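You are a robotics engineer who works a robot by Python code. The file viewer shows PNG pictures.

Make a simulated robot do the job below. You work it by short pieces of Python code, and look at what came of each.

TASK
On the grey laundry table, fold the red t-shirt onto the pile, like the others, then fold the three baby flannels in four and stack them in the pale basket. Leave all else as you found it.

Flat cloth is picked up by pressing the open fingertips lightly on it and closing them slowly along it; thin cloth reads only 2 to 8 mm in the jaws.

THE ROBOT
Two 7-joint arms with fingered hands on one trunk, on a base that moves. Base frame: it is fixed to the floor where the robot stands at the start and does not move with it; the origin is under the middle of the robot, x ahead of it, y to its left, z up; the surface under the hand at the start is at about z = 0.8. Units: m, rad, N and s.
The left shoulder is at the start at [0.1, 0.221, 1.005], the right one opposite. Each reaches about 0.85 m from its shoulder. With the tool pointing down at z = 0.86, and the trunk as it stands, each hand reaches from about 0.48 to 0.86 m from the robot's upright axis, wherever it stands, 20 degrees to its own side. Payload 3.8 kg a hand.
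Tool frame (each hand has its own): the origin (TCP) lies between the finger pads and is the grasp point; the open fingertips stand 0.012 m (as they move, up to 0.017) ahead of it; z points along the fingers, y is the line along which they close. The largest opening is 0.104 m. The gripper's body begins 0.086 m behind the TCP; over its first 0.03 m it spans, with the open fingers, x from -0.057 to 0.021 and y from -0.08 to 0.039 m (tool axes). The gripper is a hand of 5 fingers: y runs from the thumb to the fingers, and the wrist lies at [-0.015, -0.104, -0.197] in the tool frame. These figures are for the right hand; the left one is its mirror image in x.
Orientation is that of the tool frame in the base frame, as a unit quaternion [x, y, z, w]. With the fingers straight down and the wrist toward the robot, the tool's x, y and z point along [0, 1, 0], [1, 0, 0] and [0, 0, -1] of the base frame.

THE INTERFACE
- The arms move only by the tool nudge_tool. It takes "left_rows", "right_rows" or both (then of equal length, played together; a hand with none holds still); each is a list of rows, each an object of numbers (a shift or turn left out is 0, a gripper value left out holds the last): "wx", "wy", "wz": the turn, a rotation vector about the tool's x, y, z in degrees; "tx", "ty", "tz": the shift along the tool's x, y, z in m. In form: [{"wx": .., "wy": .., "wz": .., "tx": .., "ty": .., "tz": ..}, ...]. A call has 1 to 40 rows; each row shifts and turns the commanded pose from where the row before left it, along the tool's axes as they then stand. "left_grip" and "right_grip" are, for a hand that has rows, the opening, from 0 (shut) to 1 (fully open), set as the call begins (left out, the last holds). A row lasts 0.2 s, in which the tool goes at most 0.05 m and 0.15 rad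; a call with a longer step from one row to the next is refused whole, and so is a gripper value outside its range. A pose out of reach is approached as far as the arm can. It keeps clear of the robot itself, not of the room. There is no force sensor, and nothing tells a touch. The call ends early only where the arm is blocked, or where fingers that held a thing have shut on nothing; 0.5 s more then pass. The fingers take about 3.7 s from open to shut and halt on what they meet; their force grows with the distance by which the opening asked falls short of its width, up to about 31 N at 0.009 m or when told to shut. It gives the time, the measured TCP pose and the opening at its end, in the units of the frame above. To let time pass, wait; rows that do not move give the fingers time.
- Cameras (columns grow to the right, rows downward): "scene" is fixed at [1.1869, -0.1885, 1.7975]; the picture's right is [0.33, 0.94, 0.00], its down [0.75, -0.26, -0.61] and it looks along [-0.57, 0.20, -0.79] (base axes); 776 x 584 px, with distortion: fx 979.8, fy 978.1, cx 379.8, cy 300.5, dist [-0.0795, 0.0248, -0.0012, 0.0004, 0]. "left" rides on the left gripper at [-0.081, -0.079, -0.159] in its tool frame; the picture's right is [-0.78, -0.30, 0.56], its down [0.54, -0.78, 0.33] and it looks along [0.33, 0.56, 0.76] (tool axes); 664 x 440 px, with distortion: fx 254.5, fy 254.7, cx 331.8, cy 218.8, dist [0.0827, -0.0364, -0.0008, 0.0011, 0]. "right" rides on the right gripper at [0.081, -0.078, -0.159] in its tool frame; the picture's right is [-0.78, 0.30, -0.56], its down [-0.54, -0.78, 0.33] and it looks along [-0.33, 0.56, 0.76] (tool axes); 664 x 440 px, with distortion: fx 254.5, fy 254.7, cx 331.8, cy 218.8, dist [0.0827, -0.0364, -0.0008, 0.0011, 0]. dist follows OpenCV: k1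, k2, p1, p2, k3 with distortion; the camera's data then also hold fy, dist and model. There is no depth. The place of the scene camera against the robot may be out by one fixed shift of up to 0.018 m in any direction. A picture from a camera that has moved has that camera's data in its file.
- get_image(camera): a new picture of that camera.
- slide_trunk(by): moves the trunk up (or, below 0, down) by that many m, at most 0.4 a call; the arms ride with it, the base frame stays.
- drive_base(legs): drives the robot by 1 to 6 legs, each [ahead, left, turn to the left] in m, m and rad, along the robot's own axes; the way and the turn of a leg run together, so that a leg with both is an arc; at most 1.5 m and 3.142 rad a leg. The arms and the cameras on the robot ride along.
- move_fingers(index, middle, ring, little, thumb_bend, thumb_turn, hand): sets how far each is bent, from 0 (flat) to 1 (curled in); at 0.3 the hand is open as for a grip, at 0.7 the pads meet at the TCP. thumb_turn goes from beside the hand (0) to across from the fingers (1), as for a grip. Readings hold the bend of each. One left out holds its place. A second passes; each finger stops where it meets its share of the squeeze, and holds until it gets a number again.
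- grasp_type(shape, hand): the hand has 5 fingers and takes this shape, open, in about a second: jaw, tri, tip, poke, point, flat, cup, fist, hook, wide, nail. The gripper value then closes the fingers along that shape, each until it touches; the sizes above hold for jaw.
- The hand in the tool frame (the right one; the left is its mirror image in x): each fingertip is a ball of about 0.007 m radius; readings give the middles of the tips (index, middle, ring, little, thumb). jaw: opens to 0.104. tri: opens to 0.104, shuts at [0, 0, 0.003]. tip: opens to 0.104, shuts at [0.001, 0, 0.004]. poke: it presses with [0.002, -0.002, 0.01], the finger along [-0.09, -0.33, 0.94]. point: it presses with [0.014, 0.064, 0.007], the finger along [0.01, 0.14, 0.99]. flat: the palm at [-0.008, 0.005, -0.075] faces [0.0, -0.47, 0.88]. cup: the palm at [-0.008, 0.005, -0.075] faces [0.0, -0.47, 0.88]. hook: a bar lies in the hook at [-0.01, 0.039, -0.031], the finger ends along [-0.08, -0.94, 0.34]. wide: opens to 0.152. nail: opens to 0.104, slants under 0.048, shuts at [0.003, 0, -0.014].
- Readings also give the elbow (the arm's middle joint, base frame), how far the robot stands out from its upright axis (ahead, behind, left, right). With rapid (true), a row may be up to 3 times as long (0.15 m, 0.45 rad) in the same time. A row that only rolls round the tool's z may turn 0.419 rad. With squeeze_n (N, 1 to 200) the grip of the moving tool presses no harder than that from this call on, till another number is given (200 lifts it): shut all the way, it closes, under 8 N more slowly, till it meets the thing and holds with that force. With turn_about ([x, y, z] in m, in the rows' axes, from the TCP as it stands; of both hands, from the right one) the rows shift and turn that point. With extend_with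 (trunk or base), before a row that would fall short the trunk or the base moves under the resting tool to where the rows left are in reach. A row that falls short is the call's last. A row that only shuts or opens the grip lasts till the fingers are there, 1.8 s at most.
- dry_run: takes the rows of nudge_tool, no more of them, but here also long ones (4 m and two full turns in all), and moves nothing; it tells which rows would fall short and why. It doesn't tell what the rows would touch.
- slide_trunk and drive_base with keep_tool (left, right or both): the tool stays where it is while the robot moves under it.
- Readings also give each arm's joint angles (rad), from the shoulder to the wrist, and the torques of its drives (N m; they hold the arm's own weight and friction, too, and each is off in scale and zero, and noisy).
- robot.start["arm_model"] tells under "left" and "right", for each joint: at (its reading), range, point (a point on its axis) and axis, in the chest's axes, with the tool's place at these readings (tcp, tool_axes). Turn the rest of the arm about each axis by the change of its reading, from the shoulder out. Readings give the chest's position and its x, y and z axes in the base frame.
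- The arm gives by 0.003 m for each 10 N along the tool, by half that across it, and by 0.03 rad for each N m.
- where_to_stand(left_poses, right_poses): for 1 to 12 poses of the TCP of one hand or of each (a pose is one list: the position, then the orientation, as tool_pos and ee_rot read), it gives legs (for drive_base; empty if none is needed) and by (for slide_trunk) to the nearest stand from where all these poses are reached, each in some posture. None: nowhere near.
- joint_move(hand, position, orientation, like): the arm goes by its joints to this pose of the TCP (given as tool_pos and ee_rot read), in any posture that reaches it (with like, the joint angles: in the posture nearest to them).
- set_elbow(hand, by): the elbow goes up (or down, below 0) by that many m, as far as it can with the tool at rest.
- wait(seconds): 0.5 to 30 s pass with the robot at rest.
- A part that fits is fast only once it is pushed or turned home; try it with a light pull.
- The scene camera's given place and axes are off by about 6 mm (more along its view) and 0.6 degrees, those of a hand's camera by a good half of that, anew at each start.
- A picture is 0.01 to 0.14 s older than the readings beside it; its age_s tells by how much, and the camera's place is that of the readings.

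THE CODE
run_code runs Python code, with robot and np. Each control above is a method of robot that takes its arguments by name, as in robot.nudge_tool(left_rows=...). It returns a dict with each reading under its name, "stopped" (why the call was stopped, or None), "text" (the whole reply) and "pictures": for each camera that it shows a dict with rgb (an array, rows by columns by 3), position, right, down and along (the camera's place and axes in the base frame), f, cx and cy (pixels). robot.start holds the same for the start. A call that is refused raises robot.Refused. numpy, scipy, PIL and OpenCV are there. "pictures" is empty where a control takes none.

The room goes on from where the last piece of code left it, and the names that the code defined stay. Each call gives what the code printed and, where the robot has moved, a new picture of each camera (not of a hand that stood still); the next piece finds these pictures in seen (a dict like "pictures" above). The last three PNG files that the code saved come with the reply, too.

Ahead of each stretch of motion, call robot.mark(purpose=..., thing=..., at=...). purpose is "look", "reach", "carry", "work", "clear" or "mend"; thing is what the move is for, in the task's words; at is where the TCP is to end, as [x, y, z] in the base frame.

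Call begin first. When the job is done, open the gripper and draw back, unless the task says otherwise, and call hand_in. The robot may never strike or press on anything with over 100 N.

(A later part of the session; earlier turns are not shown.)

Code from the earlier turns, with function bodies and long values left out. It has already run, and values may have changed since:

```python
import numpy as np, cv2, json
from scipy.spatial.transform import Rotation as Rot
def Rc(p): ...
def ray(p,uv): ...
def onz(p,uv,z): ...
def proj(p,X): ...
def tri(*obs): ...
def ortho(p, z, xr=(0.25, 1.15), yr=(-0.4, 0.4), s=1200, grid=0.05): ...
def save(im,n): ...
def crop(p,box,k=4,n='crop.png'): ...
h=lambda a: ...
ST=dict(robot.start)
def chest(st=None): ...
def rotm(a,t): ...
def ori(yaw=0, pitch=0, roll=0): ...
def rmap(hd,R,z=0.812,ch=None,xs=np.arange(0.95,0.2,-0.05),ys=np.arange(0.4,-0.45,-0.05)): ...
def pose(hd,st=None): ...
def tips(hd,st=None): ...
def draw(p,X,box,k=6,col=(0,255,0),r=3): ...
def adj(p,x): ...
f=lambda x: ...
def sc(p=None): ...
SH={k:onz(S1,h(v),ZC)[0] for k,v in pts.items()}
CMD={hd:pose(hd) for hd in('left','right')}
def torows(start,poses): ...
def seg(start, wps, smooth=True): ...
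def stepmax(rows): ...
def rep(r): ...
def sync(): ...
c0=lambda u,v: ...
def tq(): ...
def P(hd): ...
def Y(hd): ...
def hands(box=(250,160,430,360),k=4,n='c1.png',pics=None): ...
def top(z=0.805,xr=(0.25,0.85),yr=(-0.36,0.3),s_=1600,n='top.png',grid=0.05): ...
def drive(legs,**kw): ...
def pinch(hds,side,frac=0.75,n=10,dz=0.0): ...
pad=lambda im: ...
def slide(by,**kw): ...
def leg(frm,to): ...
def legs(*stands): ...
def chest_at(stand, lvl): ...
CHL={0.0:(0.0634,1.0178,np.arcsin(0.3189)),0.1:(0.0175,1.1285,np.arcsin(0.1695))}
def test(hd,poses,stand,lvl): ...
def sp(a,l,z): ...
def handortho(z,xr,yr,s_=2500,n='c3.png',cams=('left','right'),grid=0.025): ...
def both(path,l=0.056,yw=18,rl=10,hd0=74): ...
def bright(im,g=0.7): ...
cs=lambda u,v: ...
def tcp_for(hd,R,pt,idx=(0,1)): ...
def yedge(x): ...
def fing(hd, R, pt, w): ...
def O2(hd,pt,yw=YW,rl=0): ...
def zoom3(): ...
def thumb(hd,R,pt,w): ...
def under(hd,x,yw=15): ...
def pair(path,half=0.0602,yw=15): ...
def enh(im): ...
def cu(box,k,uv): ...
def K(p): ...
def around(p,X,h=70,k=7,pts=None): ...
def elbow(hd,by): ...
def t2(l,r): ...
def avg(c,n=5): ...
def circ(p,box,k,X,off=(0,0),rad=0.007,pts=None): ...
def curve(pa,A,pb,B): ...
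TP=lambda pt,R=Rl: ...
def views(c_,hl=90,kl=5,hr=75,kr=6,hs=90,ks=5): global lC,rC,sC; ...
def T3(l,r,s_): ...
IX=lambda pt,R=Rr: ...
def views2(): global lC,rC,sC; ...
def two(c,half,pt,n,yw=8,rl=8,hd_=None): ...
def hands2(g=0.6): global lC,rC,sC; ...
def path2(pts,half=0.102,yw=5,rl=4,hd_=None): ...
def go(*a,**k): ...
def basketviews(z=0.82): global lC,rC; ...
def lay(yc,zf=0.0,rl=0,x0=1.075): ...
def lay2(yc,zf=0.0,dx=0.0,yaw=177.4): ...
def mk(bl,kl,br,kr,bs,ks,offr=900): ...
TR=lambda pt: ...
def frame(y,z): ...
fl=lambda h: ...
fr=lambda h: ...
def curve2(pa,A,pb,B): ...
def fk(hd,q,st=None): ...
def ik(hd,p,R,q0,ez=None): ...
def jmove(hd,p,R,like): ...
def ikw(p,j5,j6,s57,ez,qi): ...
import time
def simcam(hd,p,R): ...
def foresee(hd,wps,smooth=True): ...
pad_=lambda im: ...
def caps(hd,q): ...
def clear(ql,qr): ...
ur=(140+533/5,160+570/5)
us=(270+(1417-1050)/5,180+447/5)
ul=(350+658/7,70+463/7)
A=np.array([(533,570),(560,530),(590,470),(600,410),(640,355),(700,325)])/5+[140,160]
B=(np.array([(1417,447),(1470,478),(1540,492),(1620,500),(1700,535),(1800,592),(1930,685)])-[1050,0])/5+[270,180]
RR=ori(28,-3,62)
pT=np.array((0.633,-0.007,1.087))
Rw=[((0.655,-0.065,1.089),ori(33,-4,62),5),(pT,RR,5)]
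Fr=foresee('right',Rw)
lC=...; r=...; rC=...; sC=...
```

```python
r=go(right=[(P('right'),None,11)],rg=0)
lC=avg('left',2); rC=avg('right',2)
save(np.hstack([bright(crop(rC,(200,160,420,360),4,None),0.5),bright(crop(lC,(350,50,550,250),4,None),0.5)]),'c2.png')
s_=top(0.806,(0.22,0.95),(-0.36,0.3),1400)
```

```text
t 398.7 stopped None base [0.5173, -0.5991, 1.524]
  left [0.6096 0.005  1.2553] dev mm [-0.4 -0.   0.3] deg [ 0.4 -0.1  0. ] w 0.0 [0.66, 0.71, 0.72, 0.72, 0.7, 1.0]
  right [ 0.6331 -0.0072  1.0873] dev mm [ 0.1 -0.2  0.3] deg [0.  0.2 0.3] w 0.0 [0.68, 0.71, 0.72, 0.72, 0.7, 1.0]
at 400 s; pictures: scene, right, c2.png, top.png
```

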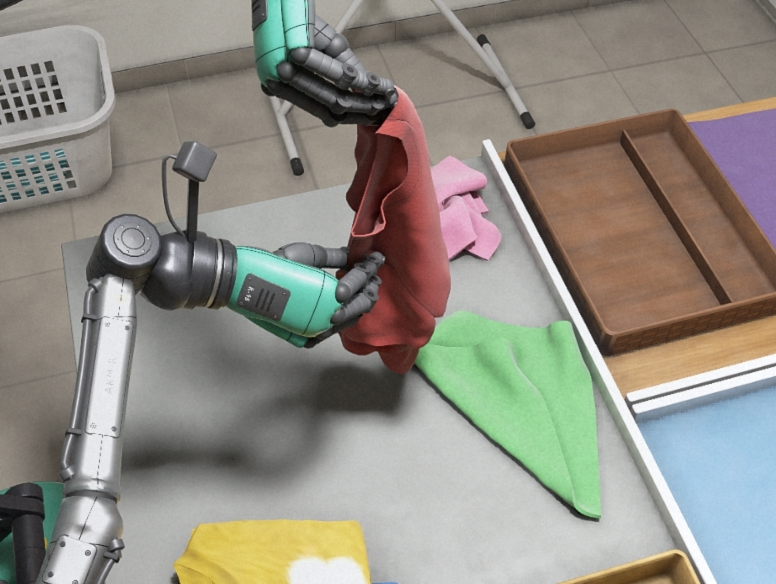

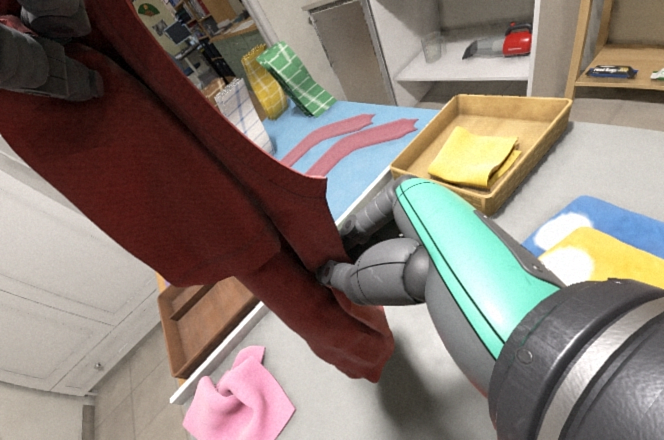

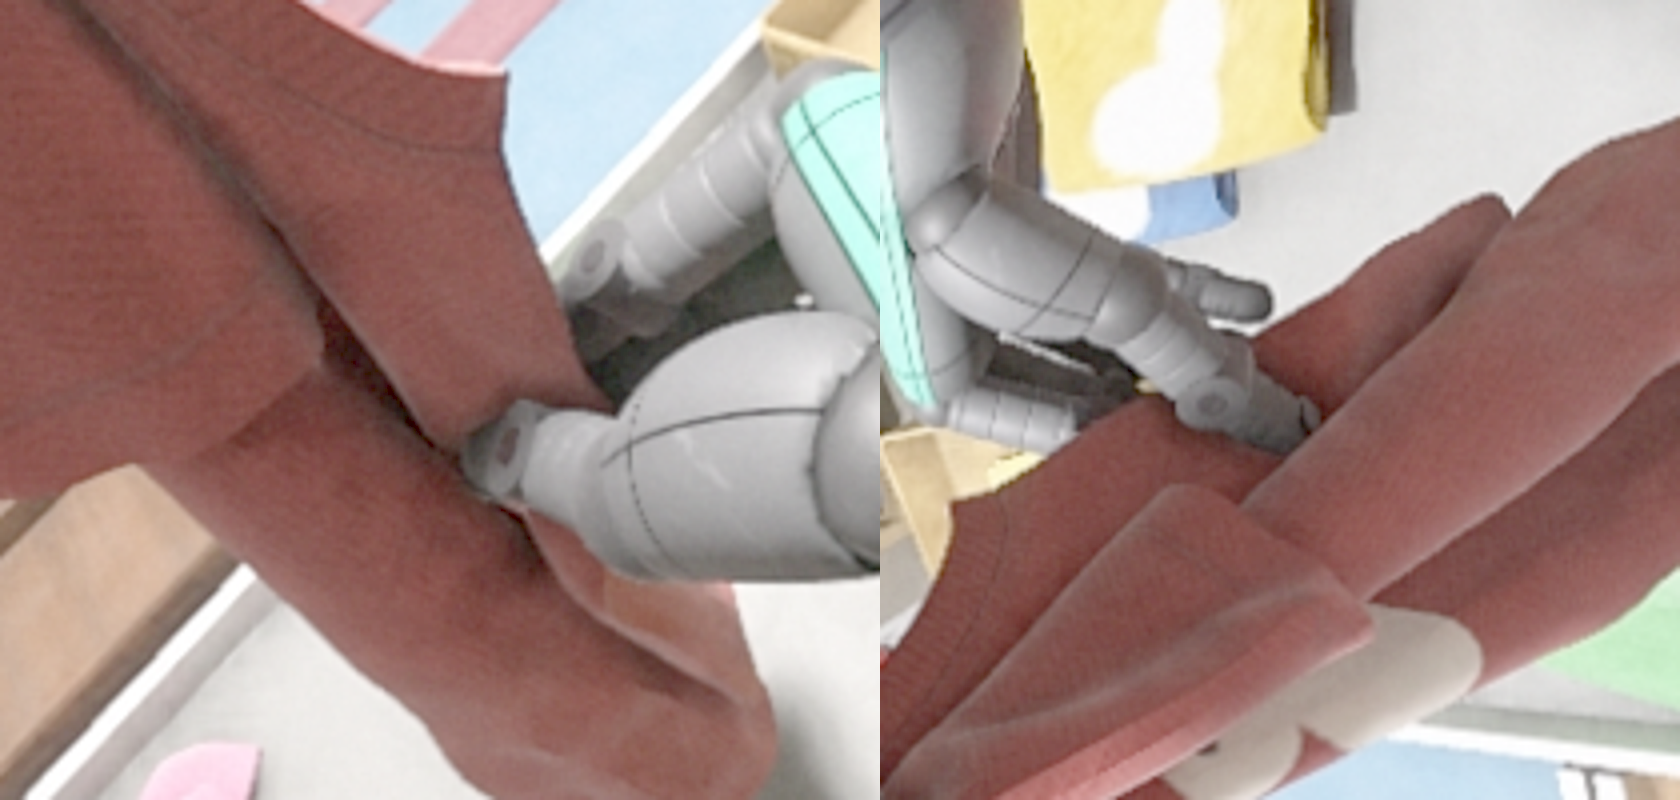

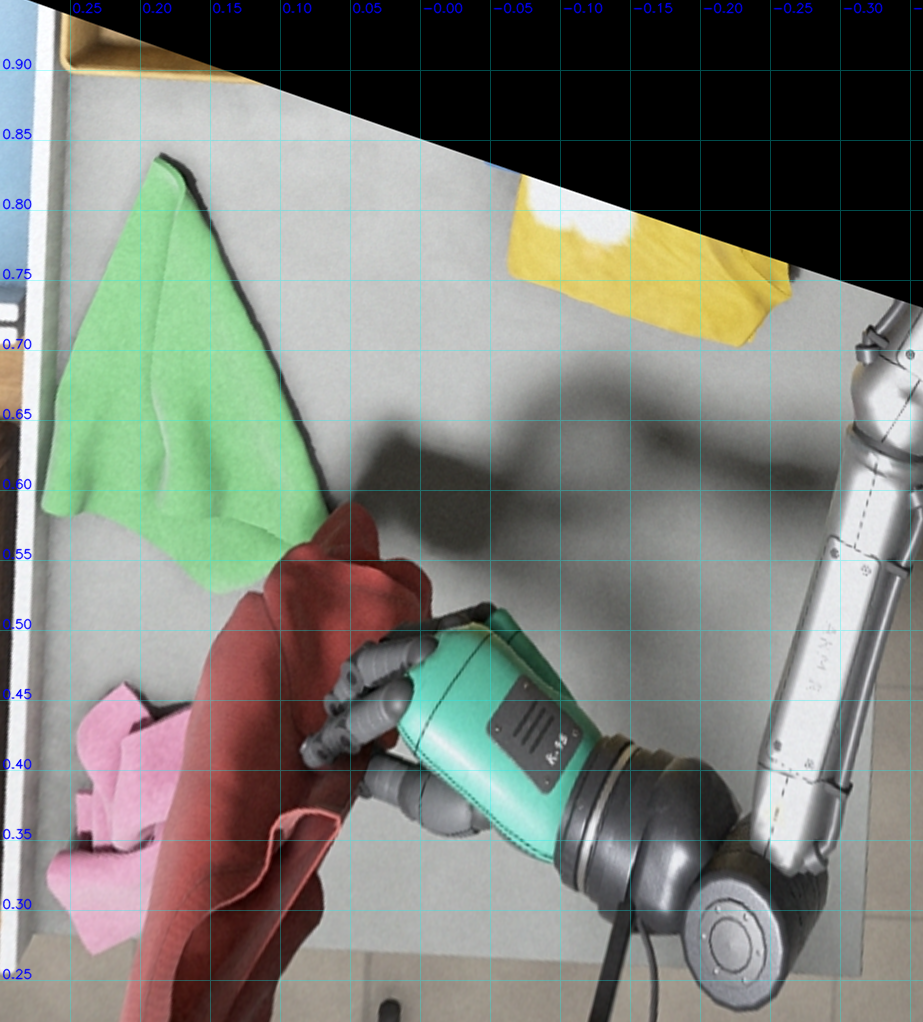

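```python
print({k:v.round(3).tolist() for k,v in SH.items()}); print(CHL)
LV={-0.10:(0.135,0.895,0.52),0.0:(0.068,1.016,0.328),0.05:(0.044,1.073,0.244),0.15:(0.004,1.18,0.112)}
def fake(x,y,lv,h=1.525):
    ks_=sorted(LV); a,z,t=[np.interp(lv,ks_,[LV[k][i] for k in ks_]) for i in range(3)]
    R=Rot.from_euler('ZY',[h,t]).as_matrix(); return {'chest position':[x+a*np.cos(h),y+a*np.sin(h),z],'chest axes':R.T.tolist()}
def foresee2(hd,wps,st,start=None,q=None):
    global ST
    old={k:ST[k] for k in st}; q=np.array(ST[hd+'_joint angles']) if q is None else q; out=[]
    ST.update(st)
    try:
        for p_,R_ in seg(start or CMD[hd],wps,True):
            q,e=ik(hd,p_,R_,q,None); out.append(np.r_[fk(hd,q)[2][3],e,q])
    finally: ST.update(old)
    return np.array(out)
def shirtpath(xc=0.515,half=0.092):
    pts=[(-0.315,1.20,55,-25,10),(-0.315,1.155,55,-25,2),(-0.25,1.06,45,-22,4),(-0.16,0.965,35,-18,4),(-0.07,0.885,25,-15,4),(0.0,0.832,20,-15,4)]
    Lw=[((xc-half,y+0.004,z),ori(-82,min(-pt-35,-10) if z>1.1 else -22,rl),n) for y,z,rl,pt,n in pts]
    Rw=[((xc+half,y-0.004,z),ori(85,pt,rl),n) for y,z,rl,pt,n in pts]
    return Lw,Rw
Lw,Rw=shirtpath()
for by,lv in((-0.60,0.15),(-0.66,0.05),(-0.68,0.0)):
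    st=fake(0.517,by,lv); print('stand',by,lv)
    for hd,w in(('left',Lw),('right',Rw)):
        s0=(CMD[hd][0]+[0,by+0.6,lv-0.15],CMD[hd][1]); F=foresee2(hd,w,st,s0); print(F[[4,9,11,15,19,23,27]].round(2))
```

```text
{'far_hem': [0.681, -0.325, 0.799], 'near_hem': [0.377, -0.309, 0.799], 'far_pit': [0.694, -0.087, 0.799], 'near_pit': [0.388, -0.074, 0.799], 'far_sl_lo': [0.729, -0.105, 0.799], 'far_sl_top': [0.786, -0.021, 0.799], 'near_sl_lo': [0.35, -0.087, 0.799], 'near_sl_top': [0.304, -0.002, 0.799], 'far_sh': [0.675, 0.049, 0.799], 'near_sh': [0.418, 0.057, 0.799], 'far_neck': [0.599, 0.089, 0.799], 'near_neck': [0.499, 0.093, 0.799], 'tab_near_r': [0.25, -0.317, 0.799], 'tab_r': [0.734, -0.339, 0.799], 'tab_near_l': [0.282, 0.277, 0.799]}
{0.0: (0.0634, 1.0178, np.float64(0.32456866369177856)), 0.1: (0.0175, 1.1285, np.float64(0.17032230583973024)), 0.15: (0.0017964565679118396, np.float64(1.1797), 0.11173233480733619)}
stand -0.6 0.15
[[ 0.09 -0.34  1.17  0.    1.56  0.89 -0.71  2.01  2.24 -1.47 -1.75]
 [ 0.05 -0.4   1.14  0.    1.24  1.13 -0.5   2.18  2.6  -1.55 -2.08]
 [ 0.03 -0.43  1.13  0.    1.09  1.23 -0.51  2.26  2.57 -1.49 -2.21]
 [ 0.05 -0.41  1.11  0.    1.07  1.14 -0.69  2.22  2.13 -1.51 -2.29]
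 [ 0.09 -0.36  1.08  0.    1.1   0.91 -0.91  1.9   1.82 -1.58 -2.35]
 [ 0.16 -0.31  1.07  0.    1.19  0.64 -1.07  1.43  1.61 -1.61 -2.47]
 [ 0.23 -0.28  1.08  0.    1.28  0.36 -1.15  0.88  1.51 -1.59 -2.69]]
[[ 1.01 -0.51  1.29  0.14  2.84  1.2  -2.05  2.51  1.64 -1.09  2.34]
 [ 1.03 -0.55  1.22  0.03  2.97  1.47 -2.15  2.51  2.18 -1.06  1.67]
 [ 1.03 -0.54  1.22  0.14  2.97  1.45 -2.32  2.51  2.17 -1.02  1.55]
 [ 1.02 -0.51  1.26  0.    2.76  1.26 -2.5   2.49  1.74 -0.71  1.57]
 [ 0.96 -0.41  1.29  0.    2.41  0.86 -2.48  2.18  1.54 -0.46  1.58]
 [ 0.89 -0.33  1.27  0.    2.13  0.56 -2.43  1.76  1.56 -0.42  1.44]
 [ 0.85 -0.29  1.21  0.    1.86  0.4  -2.31  1.33  1.76 -0.5   1.09]]
stand -0.66 0.05
[[ 0.13 -0.33  1.09  0.    1.83  0.74 -0.65  1.82  2.24 -1.61 -1.67]
 [ 0.11 -0.34  1.06  0.    1.7   0.81 -0.48  1.84  2.58 -1.75 -1.79]
 [ 0.09 -0.36  1.04  0.    1.54  0.88 -0.45  1.97  2.55 -1.71 -1.87]
 [ 0.09 -0.37  1.02  0.    1.45  0.9  -0.58  2.    2.22 -1.77 -2.07]
 [ 0.12 -0.34  1.    0.    1.43  0.78 -0.79  1.76  1.92 -1.81 -2.23]
 [ 0.18 -0.31  1.    0.    1.5   0.57 -0.98  1.34  1.67 -1.82 -2.41]
 [ 0.25 -0.28  1.01  0.    1.59  0.32 -1.09  0.81  1.53 -1.78 -2.65]]
[[ 0.96 -0.39  1.07  0.    1.73  0.86 -0.54  2.39  1.38 -1.79  2.32]
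 [ 0.95 -0.38  1.06  0.    1.66  0.77 -0.31  2.18  1.86 -1.79  2.02]
 [ 0.96 -0.4   1.02  0.    1.47  0.83 -0.24  2.31  1.82 -1.72  1.98]
 [ 0.96 -0.41  0.98  0.    1.27  0.85 -0.4   2.28  1.57 -1.65  1.66]
 [ 0.94 -0.4   0.96  0.    1.23  0.77 -0.65  2.07  1.28 -1.56  1.35]
 [ 0.9  -0.37  0.95  0.    1.29  0.61 -0.85  1.71  1.07 -1.46  1.08]
 [ 0.85 -0.34  0.96  0.    1.36  0.43 -0.94  1.32  0.99 -1.35  0.88]]
stand -0.68 0.0
[[ 0.15 -0.32  1.06  0.    2.04  0.63 -0.62  1.67  2.24 -1.71 -1.6 ]
 [ 0.14 -0.32  1.04  0.    1.95  0.67 -0.46  1.66  2.56 -1.84 -1.67]
 [ 0.12 -0.33  1.01  0.    1.8   0.74 -0.42  1.81  2.55 -1.79 -1.72]
 [ 0.12 -0.34  0.98  0.    1.68  0.77 -0.53  1.88  2.26 -1.88 -1.94]
 [ 0.14 -0.32  0.96  0.    1.62  0.7  -0.72  1.69  1.97 -1.92 -2.14]
 [ 0.18 -0.3   0.96  0.    1.67  0.54 -0.91  1.32  1.7  -1.93 -2.35]
 [ 0.25 -0.28  0.98  0.    1.76  0.32 -1.04  0.83  1.54 -1.88 -2.6 ]]
[[ 0.93 -0.36  1.03  0.    1.91  0.7  -0.48  2.27  1.39 -1.96  2.31]
 [ 0.9  -0.34  1.04  0.    1.92  0.57 -0.28  1.99  1.81 -1.97  2.07]
 [ 0.92 -0.35  1.    0.    1.75  0.62 -0.23  2.14  1.8  -1.93  2.07]
 [ 0.92 -0.36  0.94  0.    1.52  0.66 -0.34  2.16  1.59 -1.87  1.73]
 [ 0.92 -0.37  0.91  0.    1.42  0.66 -0.55  2.01  1.31 -1.74  1.37]
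 [ 0.89 -0.35  0.91  0.    1.45  0.55 -0.76  1.7   1.09 -1.61  1.09]
 [ 0.85 -0.33  0.92  0.    1.51  0.4  -0.87  1.34  1.   -1.49  0.89]]
at 400 s; pictures: none, as the robot has not moved
```

```python
Lw=[((0.53,-0.06,1.255),ori(-62,-20,52),6),((0.415,-0.135,1.225),ori(-80,-15,48),7)]
Rw=[((0.645,-0.075,1.14),ori(55,-12,58),6),((0.615,-0.143,1.225),ori(82,-18,45),7)]
Fl=foresee('left',Lw); Fr=foresee('right',Rw); print(Fl[::4].round(2)); print(Fr[::4].round(2)); print([float(round(clear(a[4:],b[4:]),2)) for a,b in zip(Fl,Fr)])
print([float(round(np.linalg.norm(a[0]-b[0]),3)) for a,b in zip(seg(CMD['left'],Lw),seg(CMD['right'],Rw))])
r=go(left=Lw,right=Rw,dry=True)
if 'every row is in reach' in r['text'] and Fr[:,2].min()>1.02 and Fr[:,9].min()>-1.9 and Fl[:,9].min()>-1.9:
    robot.mark(purpose='mend',thing='red t-shirt, spread it',at=[0.415,-0.135,1.225])
    r=go(left=Lw,right=Rw); print(ST['right_joint angles'],ST['right_elbow'],ST['left_joint angles'])
    time.sleep(2); sC=sc(); lC=avg('left',1); rC=avg('right',1)
    save(np.hstack([bright(lC['rgb'],0.6),bright(rC['rgb'],0.6)]),'c2.png'); save(bright(crop(sC,(40,0,400,420),3,None),0.7),'c3.png')
```

```text
[[ 0.26 -0.27  1.24  0.    1.85  0.25 -1.03  1.09  1.79 -1.41 -1.91]
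 [ 0.21 -0.27  1.22  0.    1.77  0.42 -0.93  1.26  1.94 -1.55 -2.03]
 [ 0.17 -0.29  1.2   0.    1.7   0.57 -0.86  1.36  2.1  -1.72 -2.12]
 [ 0.13 -0.31  1.18  0.    1.61  0.72 -0.79  1.45  2.26 -1.89 -2.21]]
[[ 0.94 -0.36  1.12  0.    1.38  0.8  -1.23  2.11  0.37 -1.45  2.59]
 [ 0.99 -0.42  1.15  0.    1.41  1.05 -1.08  2.21  0.84 -1.16  2.28]
 [ 1.   -0.42  1.17  0.    1.51  1.09 -0.97  2.12  1.34 -1.18  1.83]
 [ 0.97 -0.39  1.19  0.    1.66  0.92 -0.92  1.93  1.66 -1.42  1.51]]
[0.04, 0.05, 0.06, 0.08, 0.1, 0.1, 0.1, 0.1, 0.1, 0.1, 0.11, 0.11, 0.12]
[0.166, 0.163, 0.161, 0.16, 0.161, 0.163, 0.166, 0.169, 0.173, 0.177, 0.183, 0.191, 0.2]
{'left_rows': array([0.022, 0.05 ]), 'right_rows': array([0.018, 0.085])}
every row is in reach
left fingertips at the last pose, as now bent (base frame): [[0.415, -0.139, 1.215], [0.427, -0.136, 1.229], [0.434, -0.137, 1.244], [0.437, -0.144, 1.263], [0.417, -0.131, 1.224]]
right fingertips at the last pose, as now bent (base frame): [[0.607, -0.136, 1.225], [0.619, -0.145, 1.213], [0.633, -0.152, 1.206], [0.653, -0.154, 1.204], [0.611, -0.149, 1.224]]
t 404.0 stopped None base [0.5173, -0.5991, 1.524]
  left [ 0.4153 -0.1353  1.2246] dev mm [ 0.3 -0.3 -0.4] deg [0.1 0.  0.3] w 0.0 [0.66, 0.71, 0.72, 0.72, 0.7, 1.0]
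  right [ 0.6148 -0.142   1.2246] dev mm [-0.2  1.  -0.4] deg [-0.1  0.   0.1] w 0.0 [0.66, 0.7, 0.72, 0.72, 0.7, 1.0]
[1.663, 0.927, -0.929, 1.925, 1.667, -1.41, 1.51] [0.9691, -0.3867, 1.1921] [1.597, 0.728, -0.785, 1.466, 2.253, -1.888, -2.21]
at 405 s; pictures: scene, right, left, c2.png, c3.png
```

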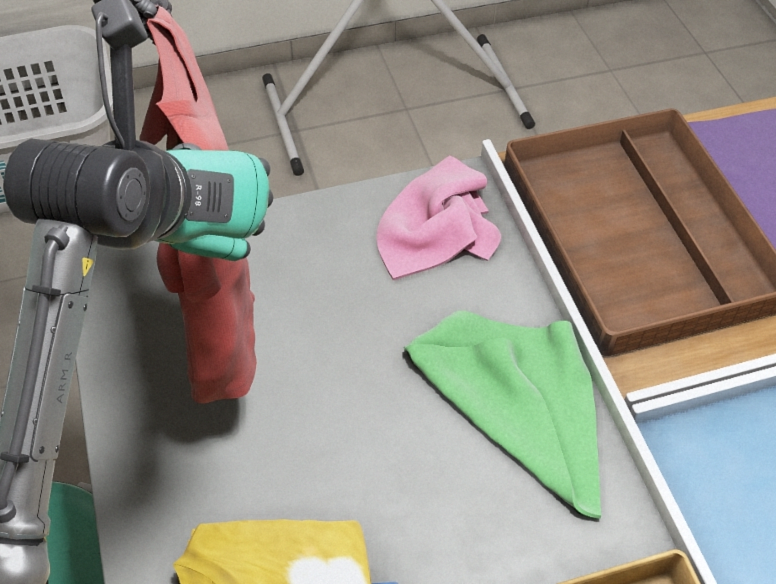

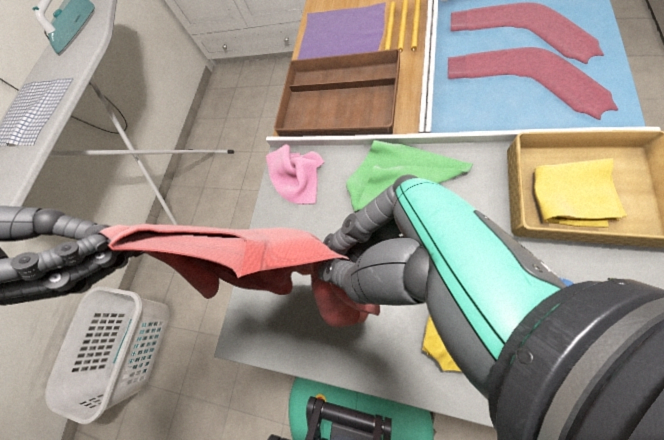

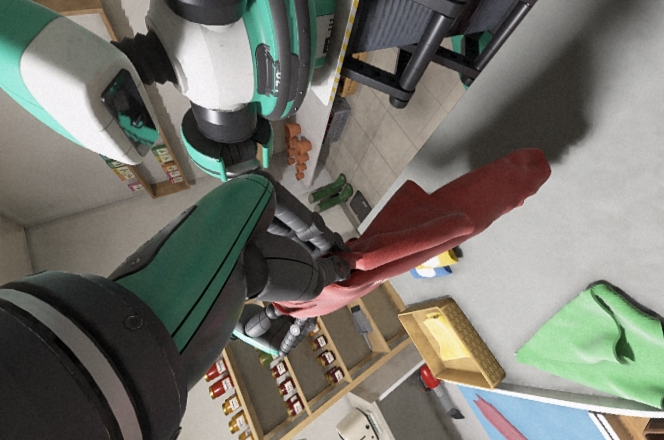

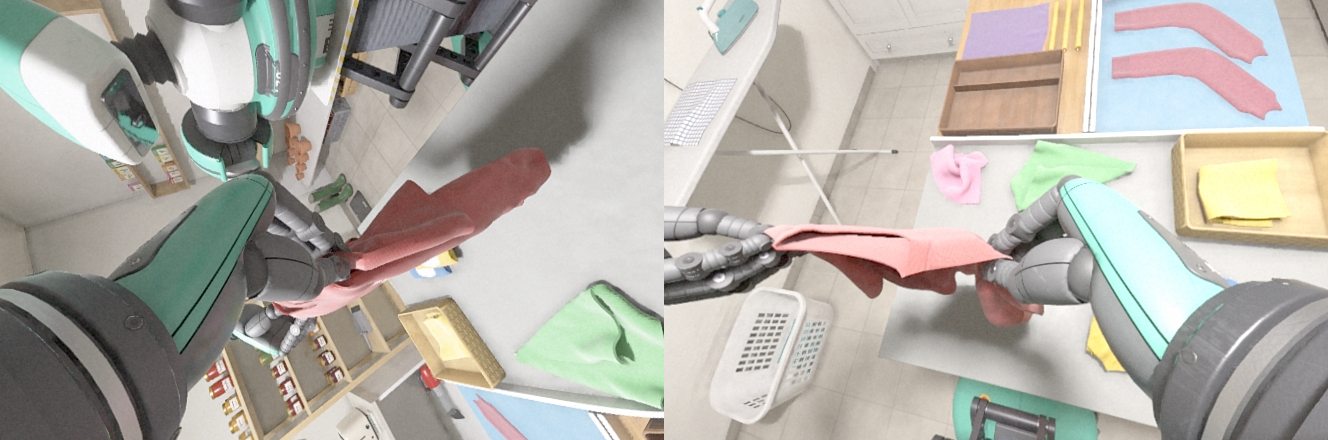

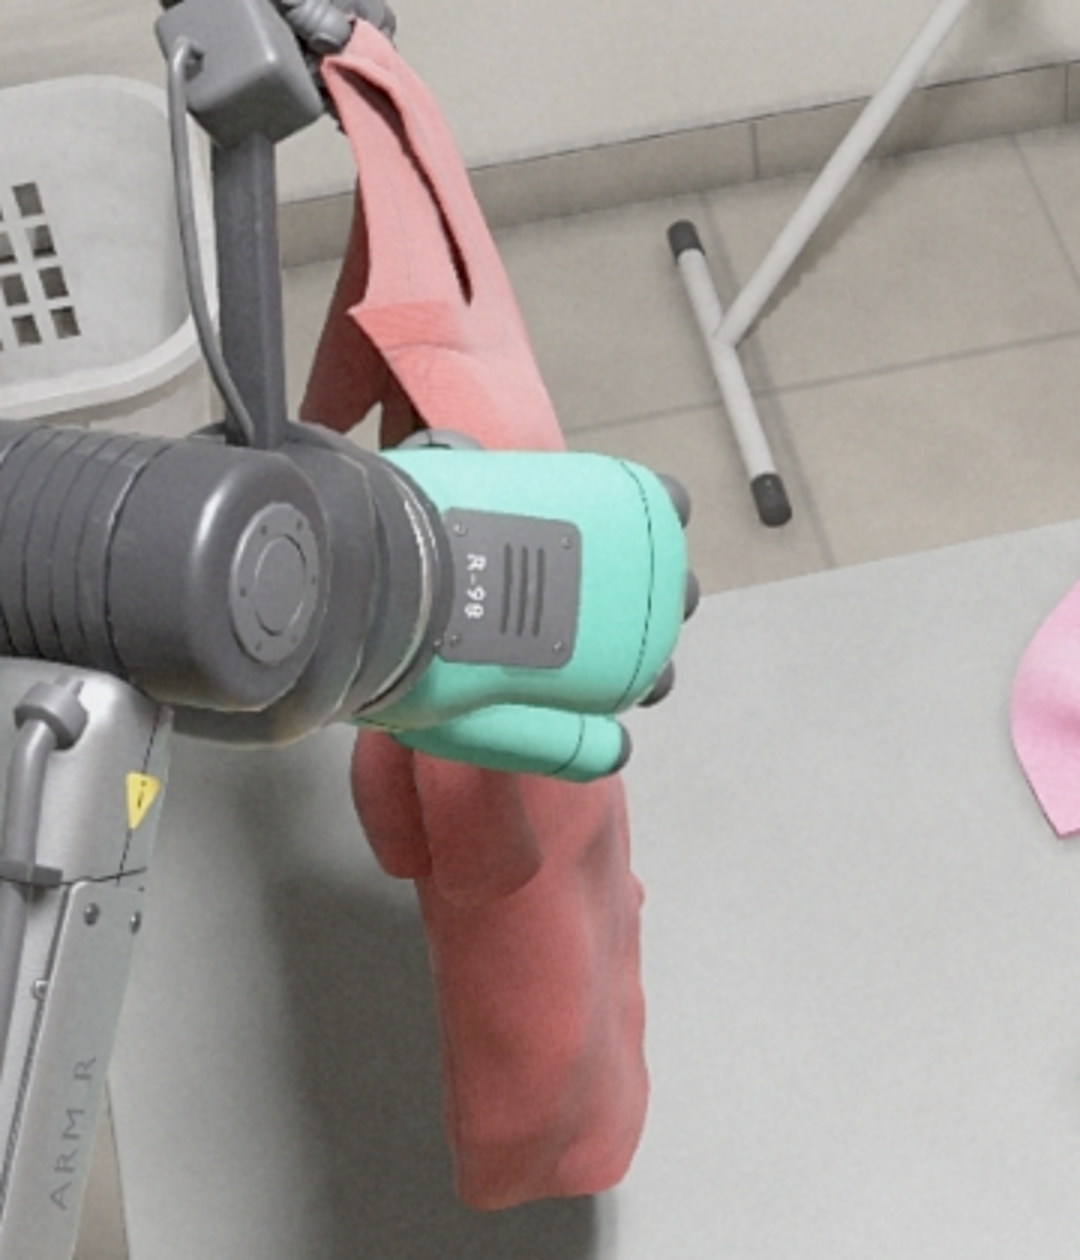

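```python
lC=avg('left',3); rC=avg('right',3)
save(bright(crop(rC,(60,190,420,350),5,None),0.55),'c2.png')
save(np.rot90(bright(crop(lC,(250,120,580,350),4,None),0.5),3).copy(),'c3.png')
print(tri((sC,(197,402)),(rC,(362,326))),tri((sC,(141,140)),(rC,(208,297)),(lC,(411,181))))
print(ST['left_joint torques'],ST['right_joint torques'])
```

```text
(array([ 0.5978, -0.1962,  0.8812]), [0.0017, 0.0017]) (array([ 0.4221, -0.1764,  1.1062]), [0.003, 0.003, 0.0003])
[14.97, 0.37, 5.65, 1.0, 0.69, 0.52, 0.03] [13.57, -0.09, 6.33, -1.49, -0.17, 0.65, -0.14]
at 405 s; pictures: c2.png, c3.png
```

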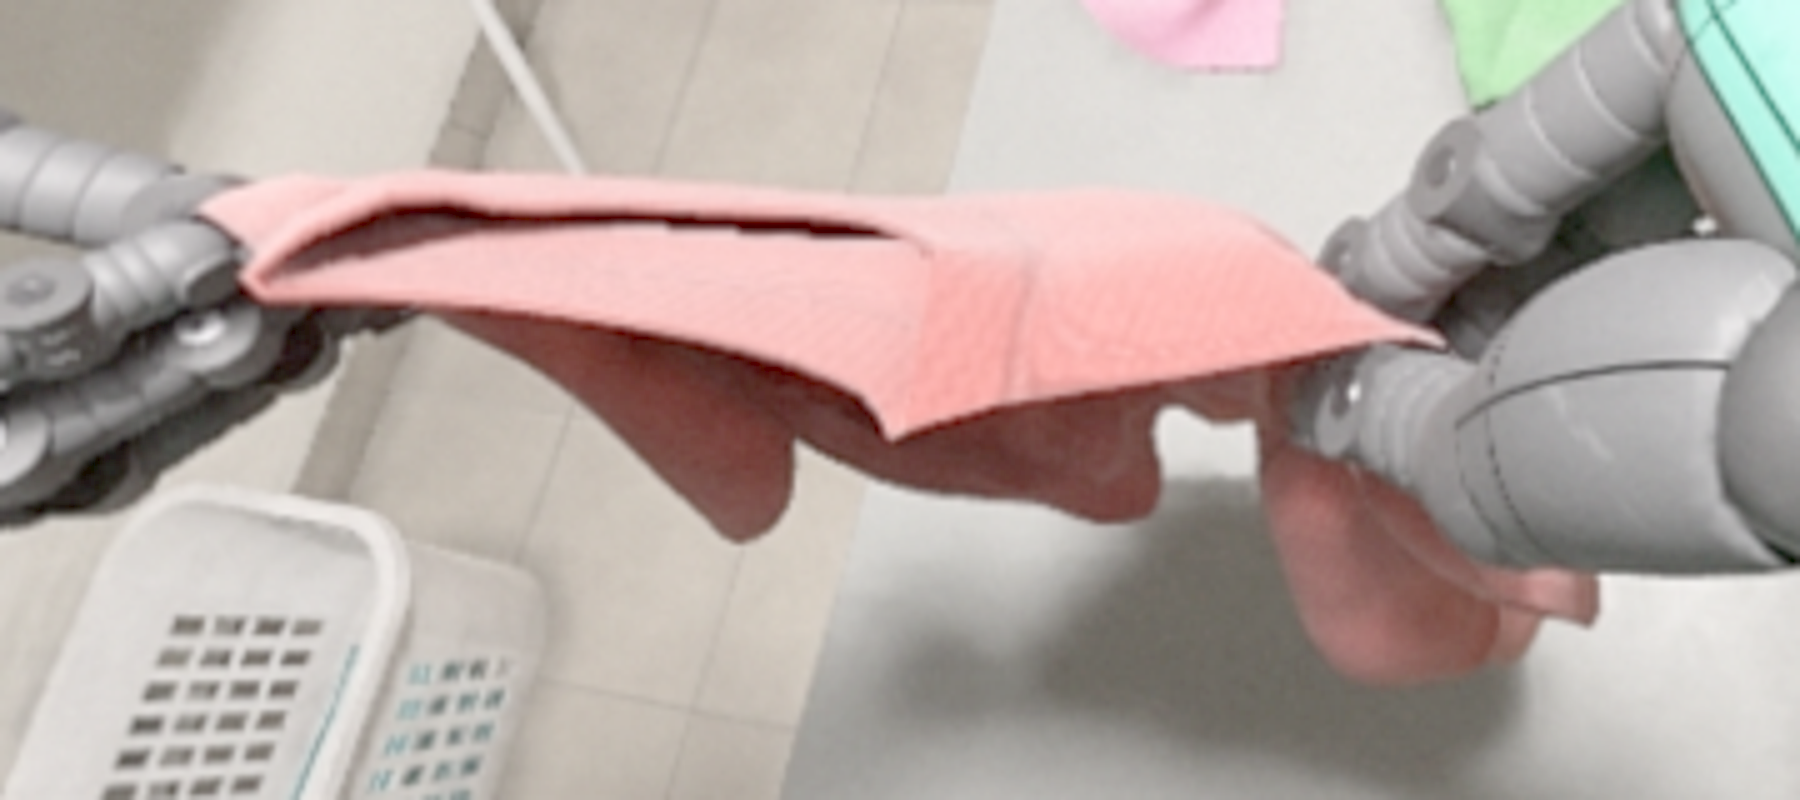

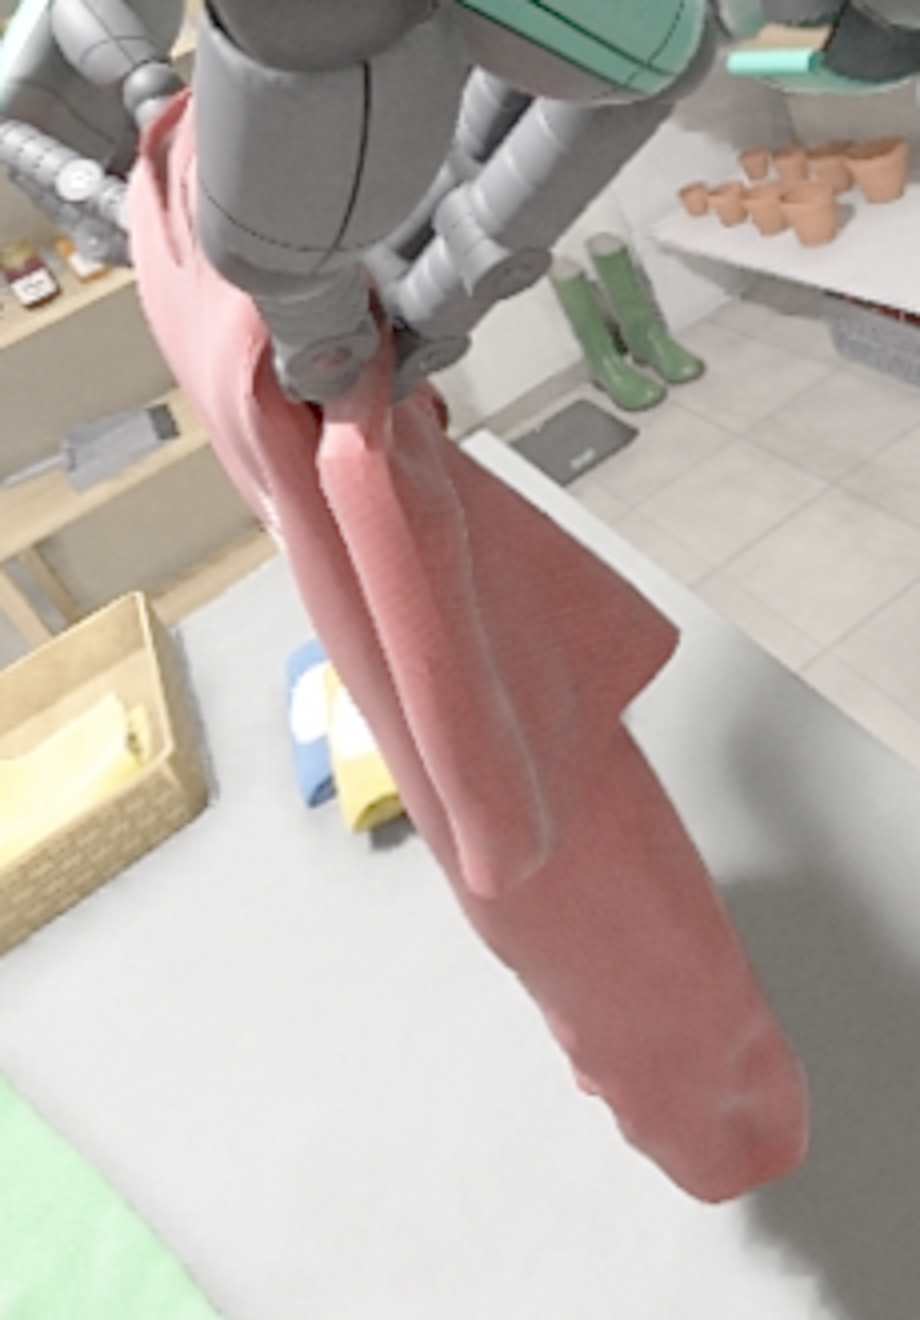

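```python
robot.mark(purpose='mend',thing='red t-shirt, lay it face down',at=[0.415,0.0,0.835])
r=drive(legs((0.514,-0.658,1.524)))
def shirtpath(xc=0.505,half=0.102):
    pts=[(-0.29,1.19,48,-18,-22,5),(-0.325,1.13,48,-20,-24,4),(-0.275,1.05,42,-18,-22,4),(-0.19,0.965,34,-14,-22,4),(-0.10,0.895,26,-10,-24,4),(-0.03,0.85,22,-8,-28,4),(-0.005,0.835,20,-8,-30,2)]
    u=np.array([0.999,-0.045,0])
    Lw=[(np.array((xc+0.045*(y+0.15),y,z))-half*u,ori(-80,pl,rl+6),n) for y,z,rl,pr,pl,n in pts]
    Rw=[(np.array((xc+0.045*(y+0.15),y,z))+half*u,ori(85,pr,rl),n) for y,z,rl,pr,pl,n in pts]
    return Lw,Rw
Lw,Rw=shirtpath(); Fl=foresee('left',Lw); Fr=foresee('right',Rw); print(Fl[::3].round(2),Fl[-1].round(2)); print(Fr[::3].round(2)); print(min(clear(a[4:],b[4:]) for a,b in zip(Fl,Fr)))
r=go(left=Lw,right=Rw,dry=True)
```

```text
t 406.8 stopped None base [0.5114, -0.661, 1.525]
  left [ 0.4119 -0.1947  1.2242] dev mm [0. 0. 0.] deg [0. 0. 0.] w 0.0 [0.66, 0.71, 0.72, 0.72, 0.7, 1.0]
  right [ 0.6111 -0.2016  1.2241] dev mm [0. 0. 0.] deg [0. 0. 0.] w 0.0 [0.66, 0.7, 0.72, 0.72, 0.7, 1.0]
[[ 0.11 -0.38  1.17  0.    1.55  0.8  -0.75  1.6   2.29 -1.84 -2.2 ]
 [ 0.07 -0.43  1.15  0.    1.38  1.01 -0.65  1.9   2.36 -1.71 -2.25]
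 [ 0.04 -0.48  1.15  0.    1.22  1.2  -0.59  2.12  2.4  -1.57 -2.34]
 [ 0.02 -0.51  1.15  0.    1.09  1.31 -0.61  2.22  2.35 -1.47 -2.45]
 [ 0.04 -0.48  1.12  0.    1.06  1.18 -0.74  2.09  2.16 -1.49 -2.46]
 [ 0.07 -0.44  1.09  0.    1.09  0.99 -0.88  1.86  1.94 -1.54 -2.5 ]
 [ 0.12 -0.4   1.08  0.    1.16  0.79 -1.    1.55  1.77 -1.56 -2.58]
 [ 0.17 -0.37  1.08  0.    1.23  0.59 -1.08  1.2   1.64 -1.55 -2.69]
 [ 0.22 -0.34  1.08  0.    1.29  0.39 -1.13  0.84  1.56 -1.49 -2.84]] [ 0.26 -0.33  1.09  0.    1.34  0.26 -1.16  0.58  1.52 -1.45 -2.94]
[[ 0.98 -0.46  1.19  0.    1.65  0.98 -0.91  2.02  1.69 -1.39  1.55]
 [ 1.   -0.5   1.18  0.    1.58  1.13 -0.86  2.25  1.74 -1.3   1.64]
 [ 1.01 -0.53  1.18  0.    1.5   1.27 -0.85  2.43  1.76 -1.19  1.67]
 [ 1.02 -0.55  1.17  0.    1.4   1.34 -0.93  2.51  1.65 -1.09  1.66]
 [ 1.01 -0.52  1.15  0.    1.31  1.23 -1.06  2.39  1.43 -1.07  1.56]
 [ 0.99 -0.49  1.12  0.    1.26  1.07 -1.18  2.18  1.23 -1.05  1.43]
 [ 0.96 -0.45  1.1   0.    1.25  0.89 -1.27  1.9   1.11 -1.01  1.28]
 [ 0.92 -0.42  1.09  0.    1.26  0.71 -1.32  1.59  1.06 -0.95  1.14]
 [ 0.88 -0.39  1.08  0.    1.27  0.55 -1.35  1.3   1.07 -0.89  0.99]]
0.12177676484039726
{'left_rows': array([0.032, 0.036]), 'right_rows': array([0.032, 0.039])}
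every row is in reach
left fingertips at the last pose, as now bent (base frame): [[0.406, -0.003, 0.826], [0.421, 0.0, 0.836], [0.434, -0.002, 0.846], [0.445, -0.011, 0.86], [0.409, 0.004, 0.835]]
right fingertips at the last pose, as now bent (base frame): [[0.606, -0.003, 0.832], [0.623, -0.01, 0.826], [0.639, -0.015, 0.825], [0.658, -0.014, 0.832], [0.612, -0.013, 0.833]]
at 410 s; pictures: scene, right, left
```

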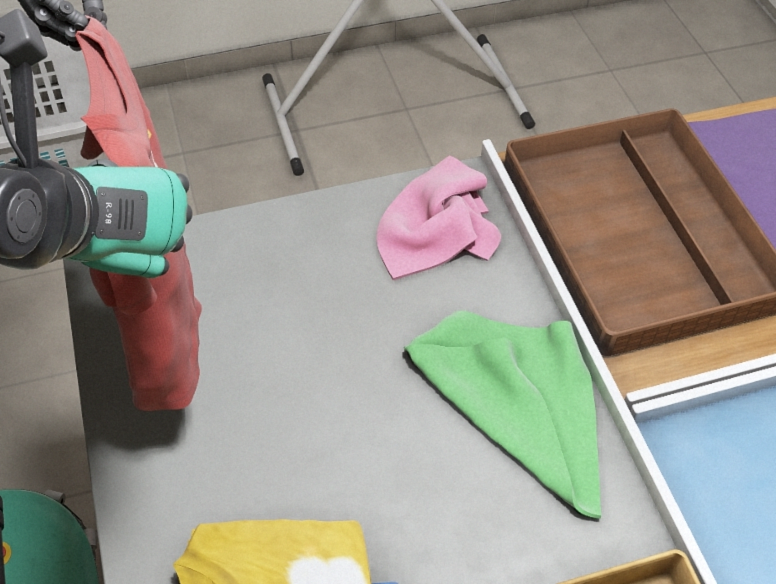

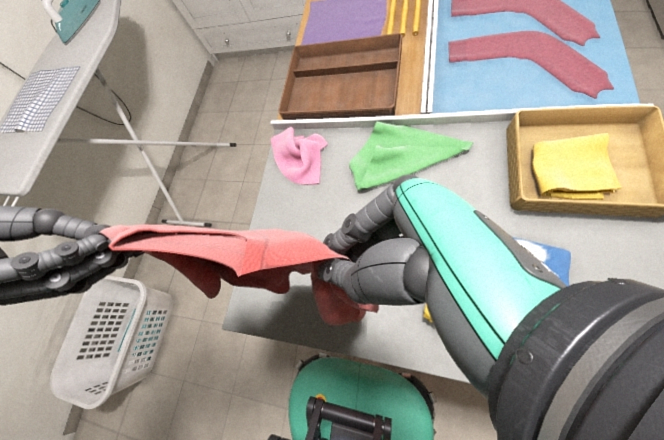

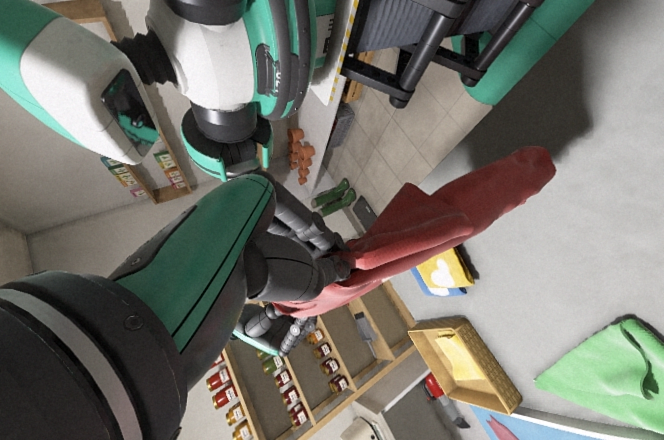

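```python
def shirtpath(xc=0.505,half=0.102):
    pts=[(-0.275,1.20,48,-23,-22,-80,4),(-0.312,1.165,48,-27,-24,-80,4),(-0.292,1.125,46,-26,-24,-79,3),(-0.232,1.05,41,-20,-22,-77,4),(-0.155,0.97,34,-14,-22,-75,4),(-0.075,0.90,26,-10,-24,-73,4),(-0.012,0.853,21,-8,-28,-71,4),(0.010,0.838,18,-8,-30,-70,2)]
    u=np.array([0.999,-0.045,0])
    Lw=[(np.array((xc+0.045*(y+0.15),y,z))-half*u,ori(yl,pl,rl+6),n) for y,z,rl,pr,pl,yl,n in pts]
    Rw=[(np.array((xc+0.045*(y+0.15),y,z))+half*u,ori(85,pr,rl),n) for y,z,rl,pr,pl,yl,n in pts]
    return Lw,Rw
Lw,Rw=shirtpath(); Fl=foresee('left',Lw); Fr=foresee('right',Rw); print(Fl[-1].round(2),Fl[:,3].max(),Fr[:,7].max(),Fr[:,2].min(),Fl[:,9].min())
r=go(left=Lw,right=Rw,dry=True)
if 'every row is in reach' in r['text'] and Fr[:,2].min()>1.02 and Fr[:,7].max()<2.48:
    r=go(left=Lw,right=Rw); print(ST['right_elbow'],ST['left_joint angles'])
    sC=top(0.806,(0.25,0.80),(-0.38,0.12),2000); lC=avg('left',1); rC=avg('right',1)
```

```text
[ 0.27 -0.33  1.1   0.    1.37  0.21 -1.17  0.52  1.5  -1.39 -2.77] 3.5468282352491345e-06 2.346593339423 1.082342910476375 -1.8384672633434869
{'left_rows': array([0.028, 0.04 ]), 'right_rows': array([0.028, 0.04 ])}
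every row is in reach
left fingertips at the last pose, as now bent (base frame): [[0.406, 0.011, 0.829], [0.421, 0.017, 0.838], [0.435, 0.018, 0.848], [0.448, 0.011, 0.862], [0.408, 0.019, 0.837]]
right fingertips at the last pose, as now bent (base frame): [[0.607, 0.011, 0.835], [0.625, 0.005, 0.829], [0.641, -0.001, 0.829], [0.659, 0.001, 0.836], [0.614, 0.002, 0.836]]
t 416.1 stopped None base [0.5114, -0.6606, 1.525]
  left [0.4092 0.0146 0.8382] dev mm [-1.1  0.   0.2] deg [ 0.1 -0.1  0.1] w 0.0 [0.66, 0.71, 0.72, 0.72, 0.7, 1.0]
  right [0.6144 0.0047 0.8377] dev mm [ 0.3 -0.7 -0.3] deg [-0.3  0.1  0. ] w 0.0 [0.66, 0.7, 0.72, 0.72, 0.7, 1.0]
[0.832, -0.3691, 1.082] [1.351, 0.22, -1.122, 0.539, 1.456, -1.405, -2.759]
at 418 s; pictures: scene, right, left, top.png
```

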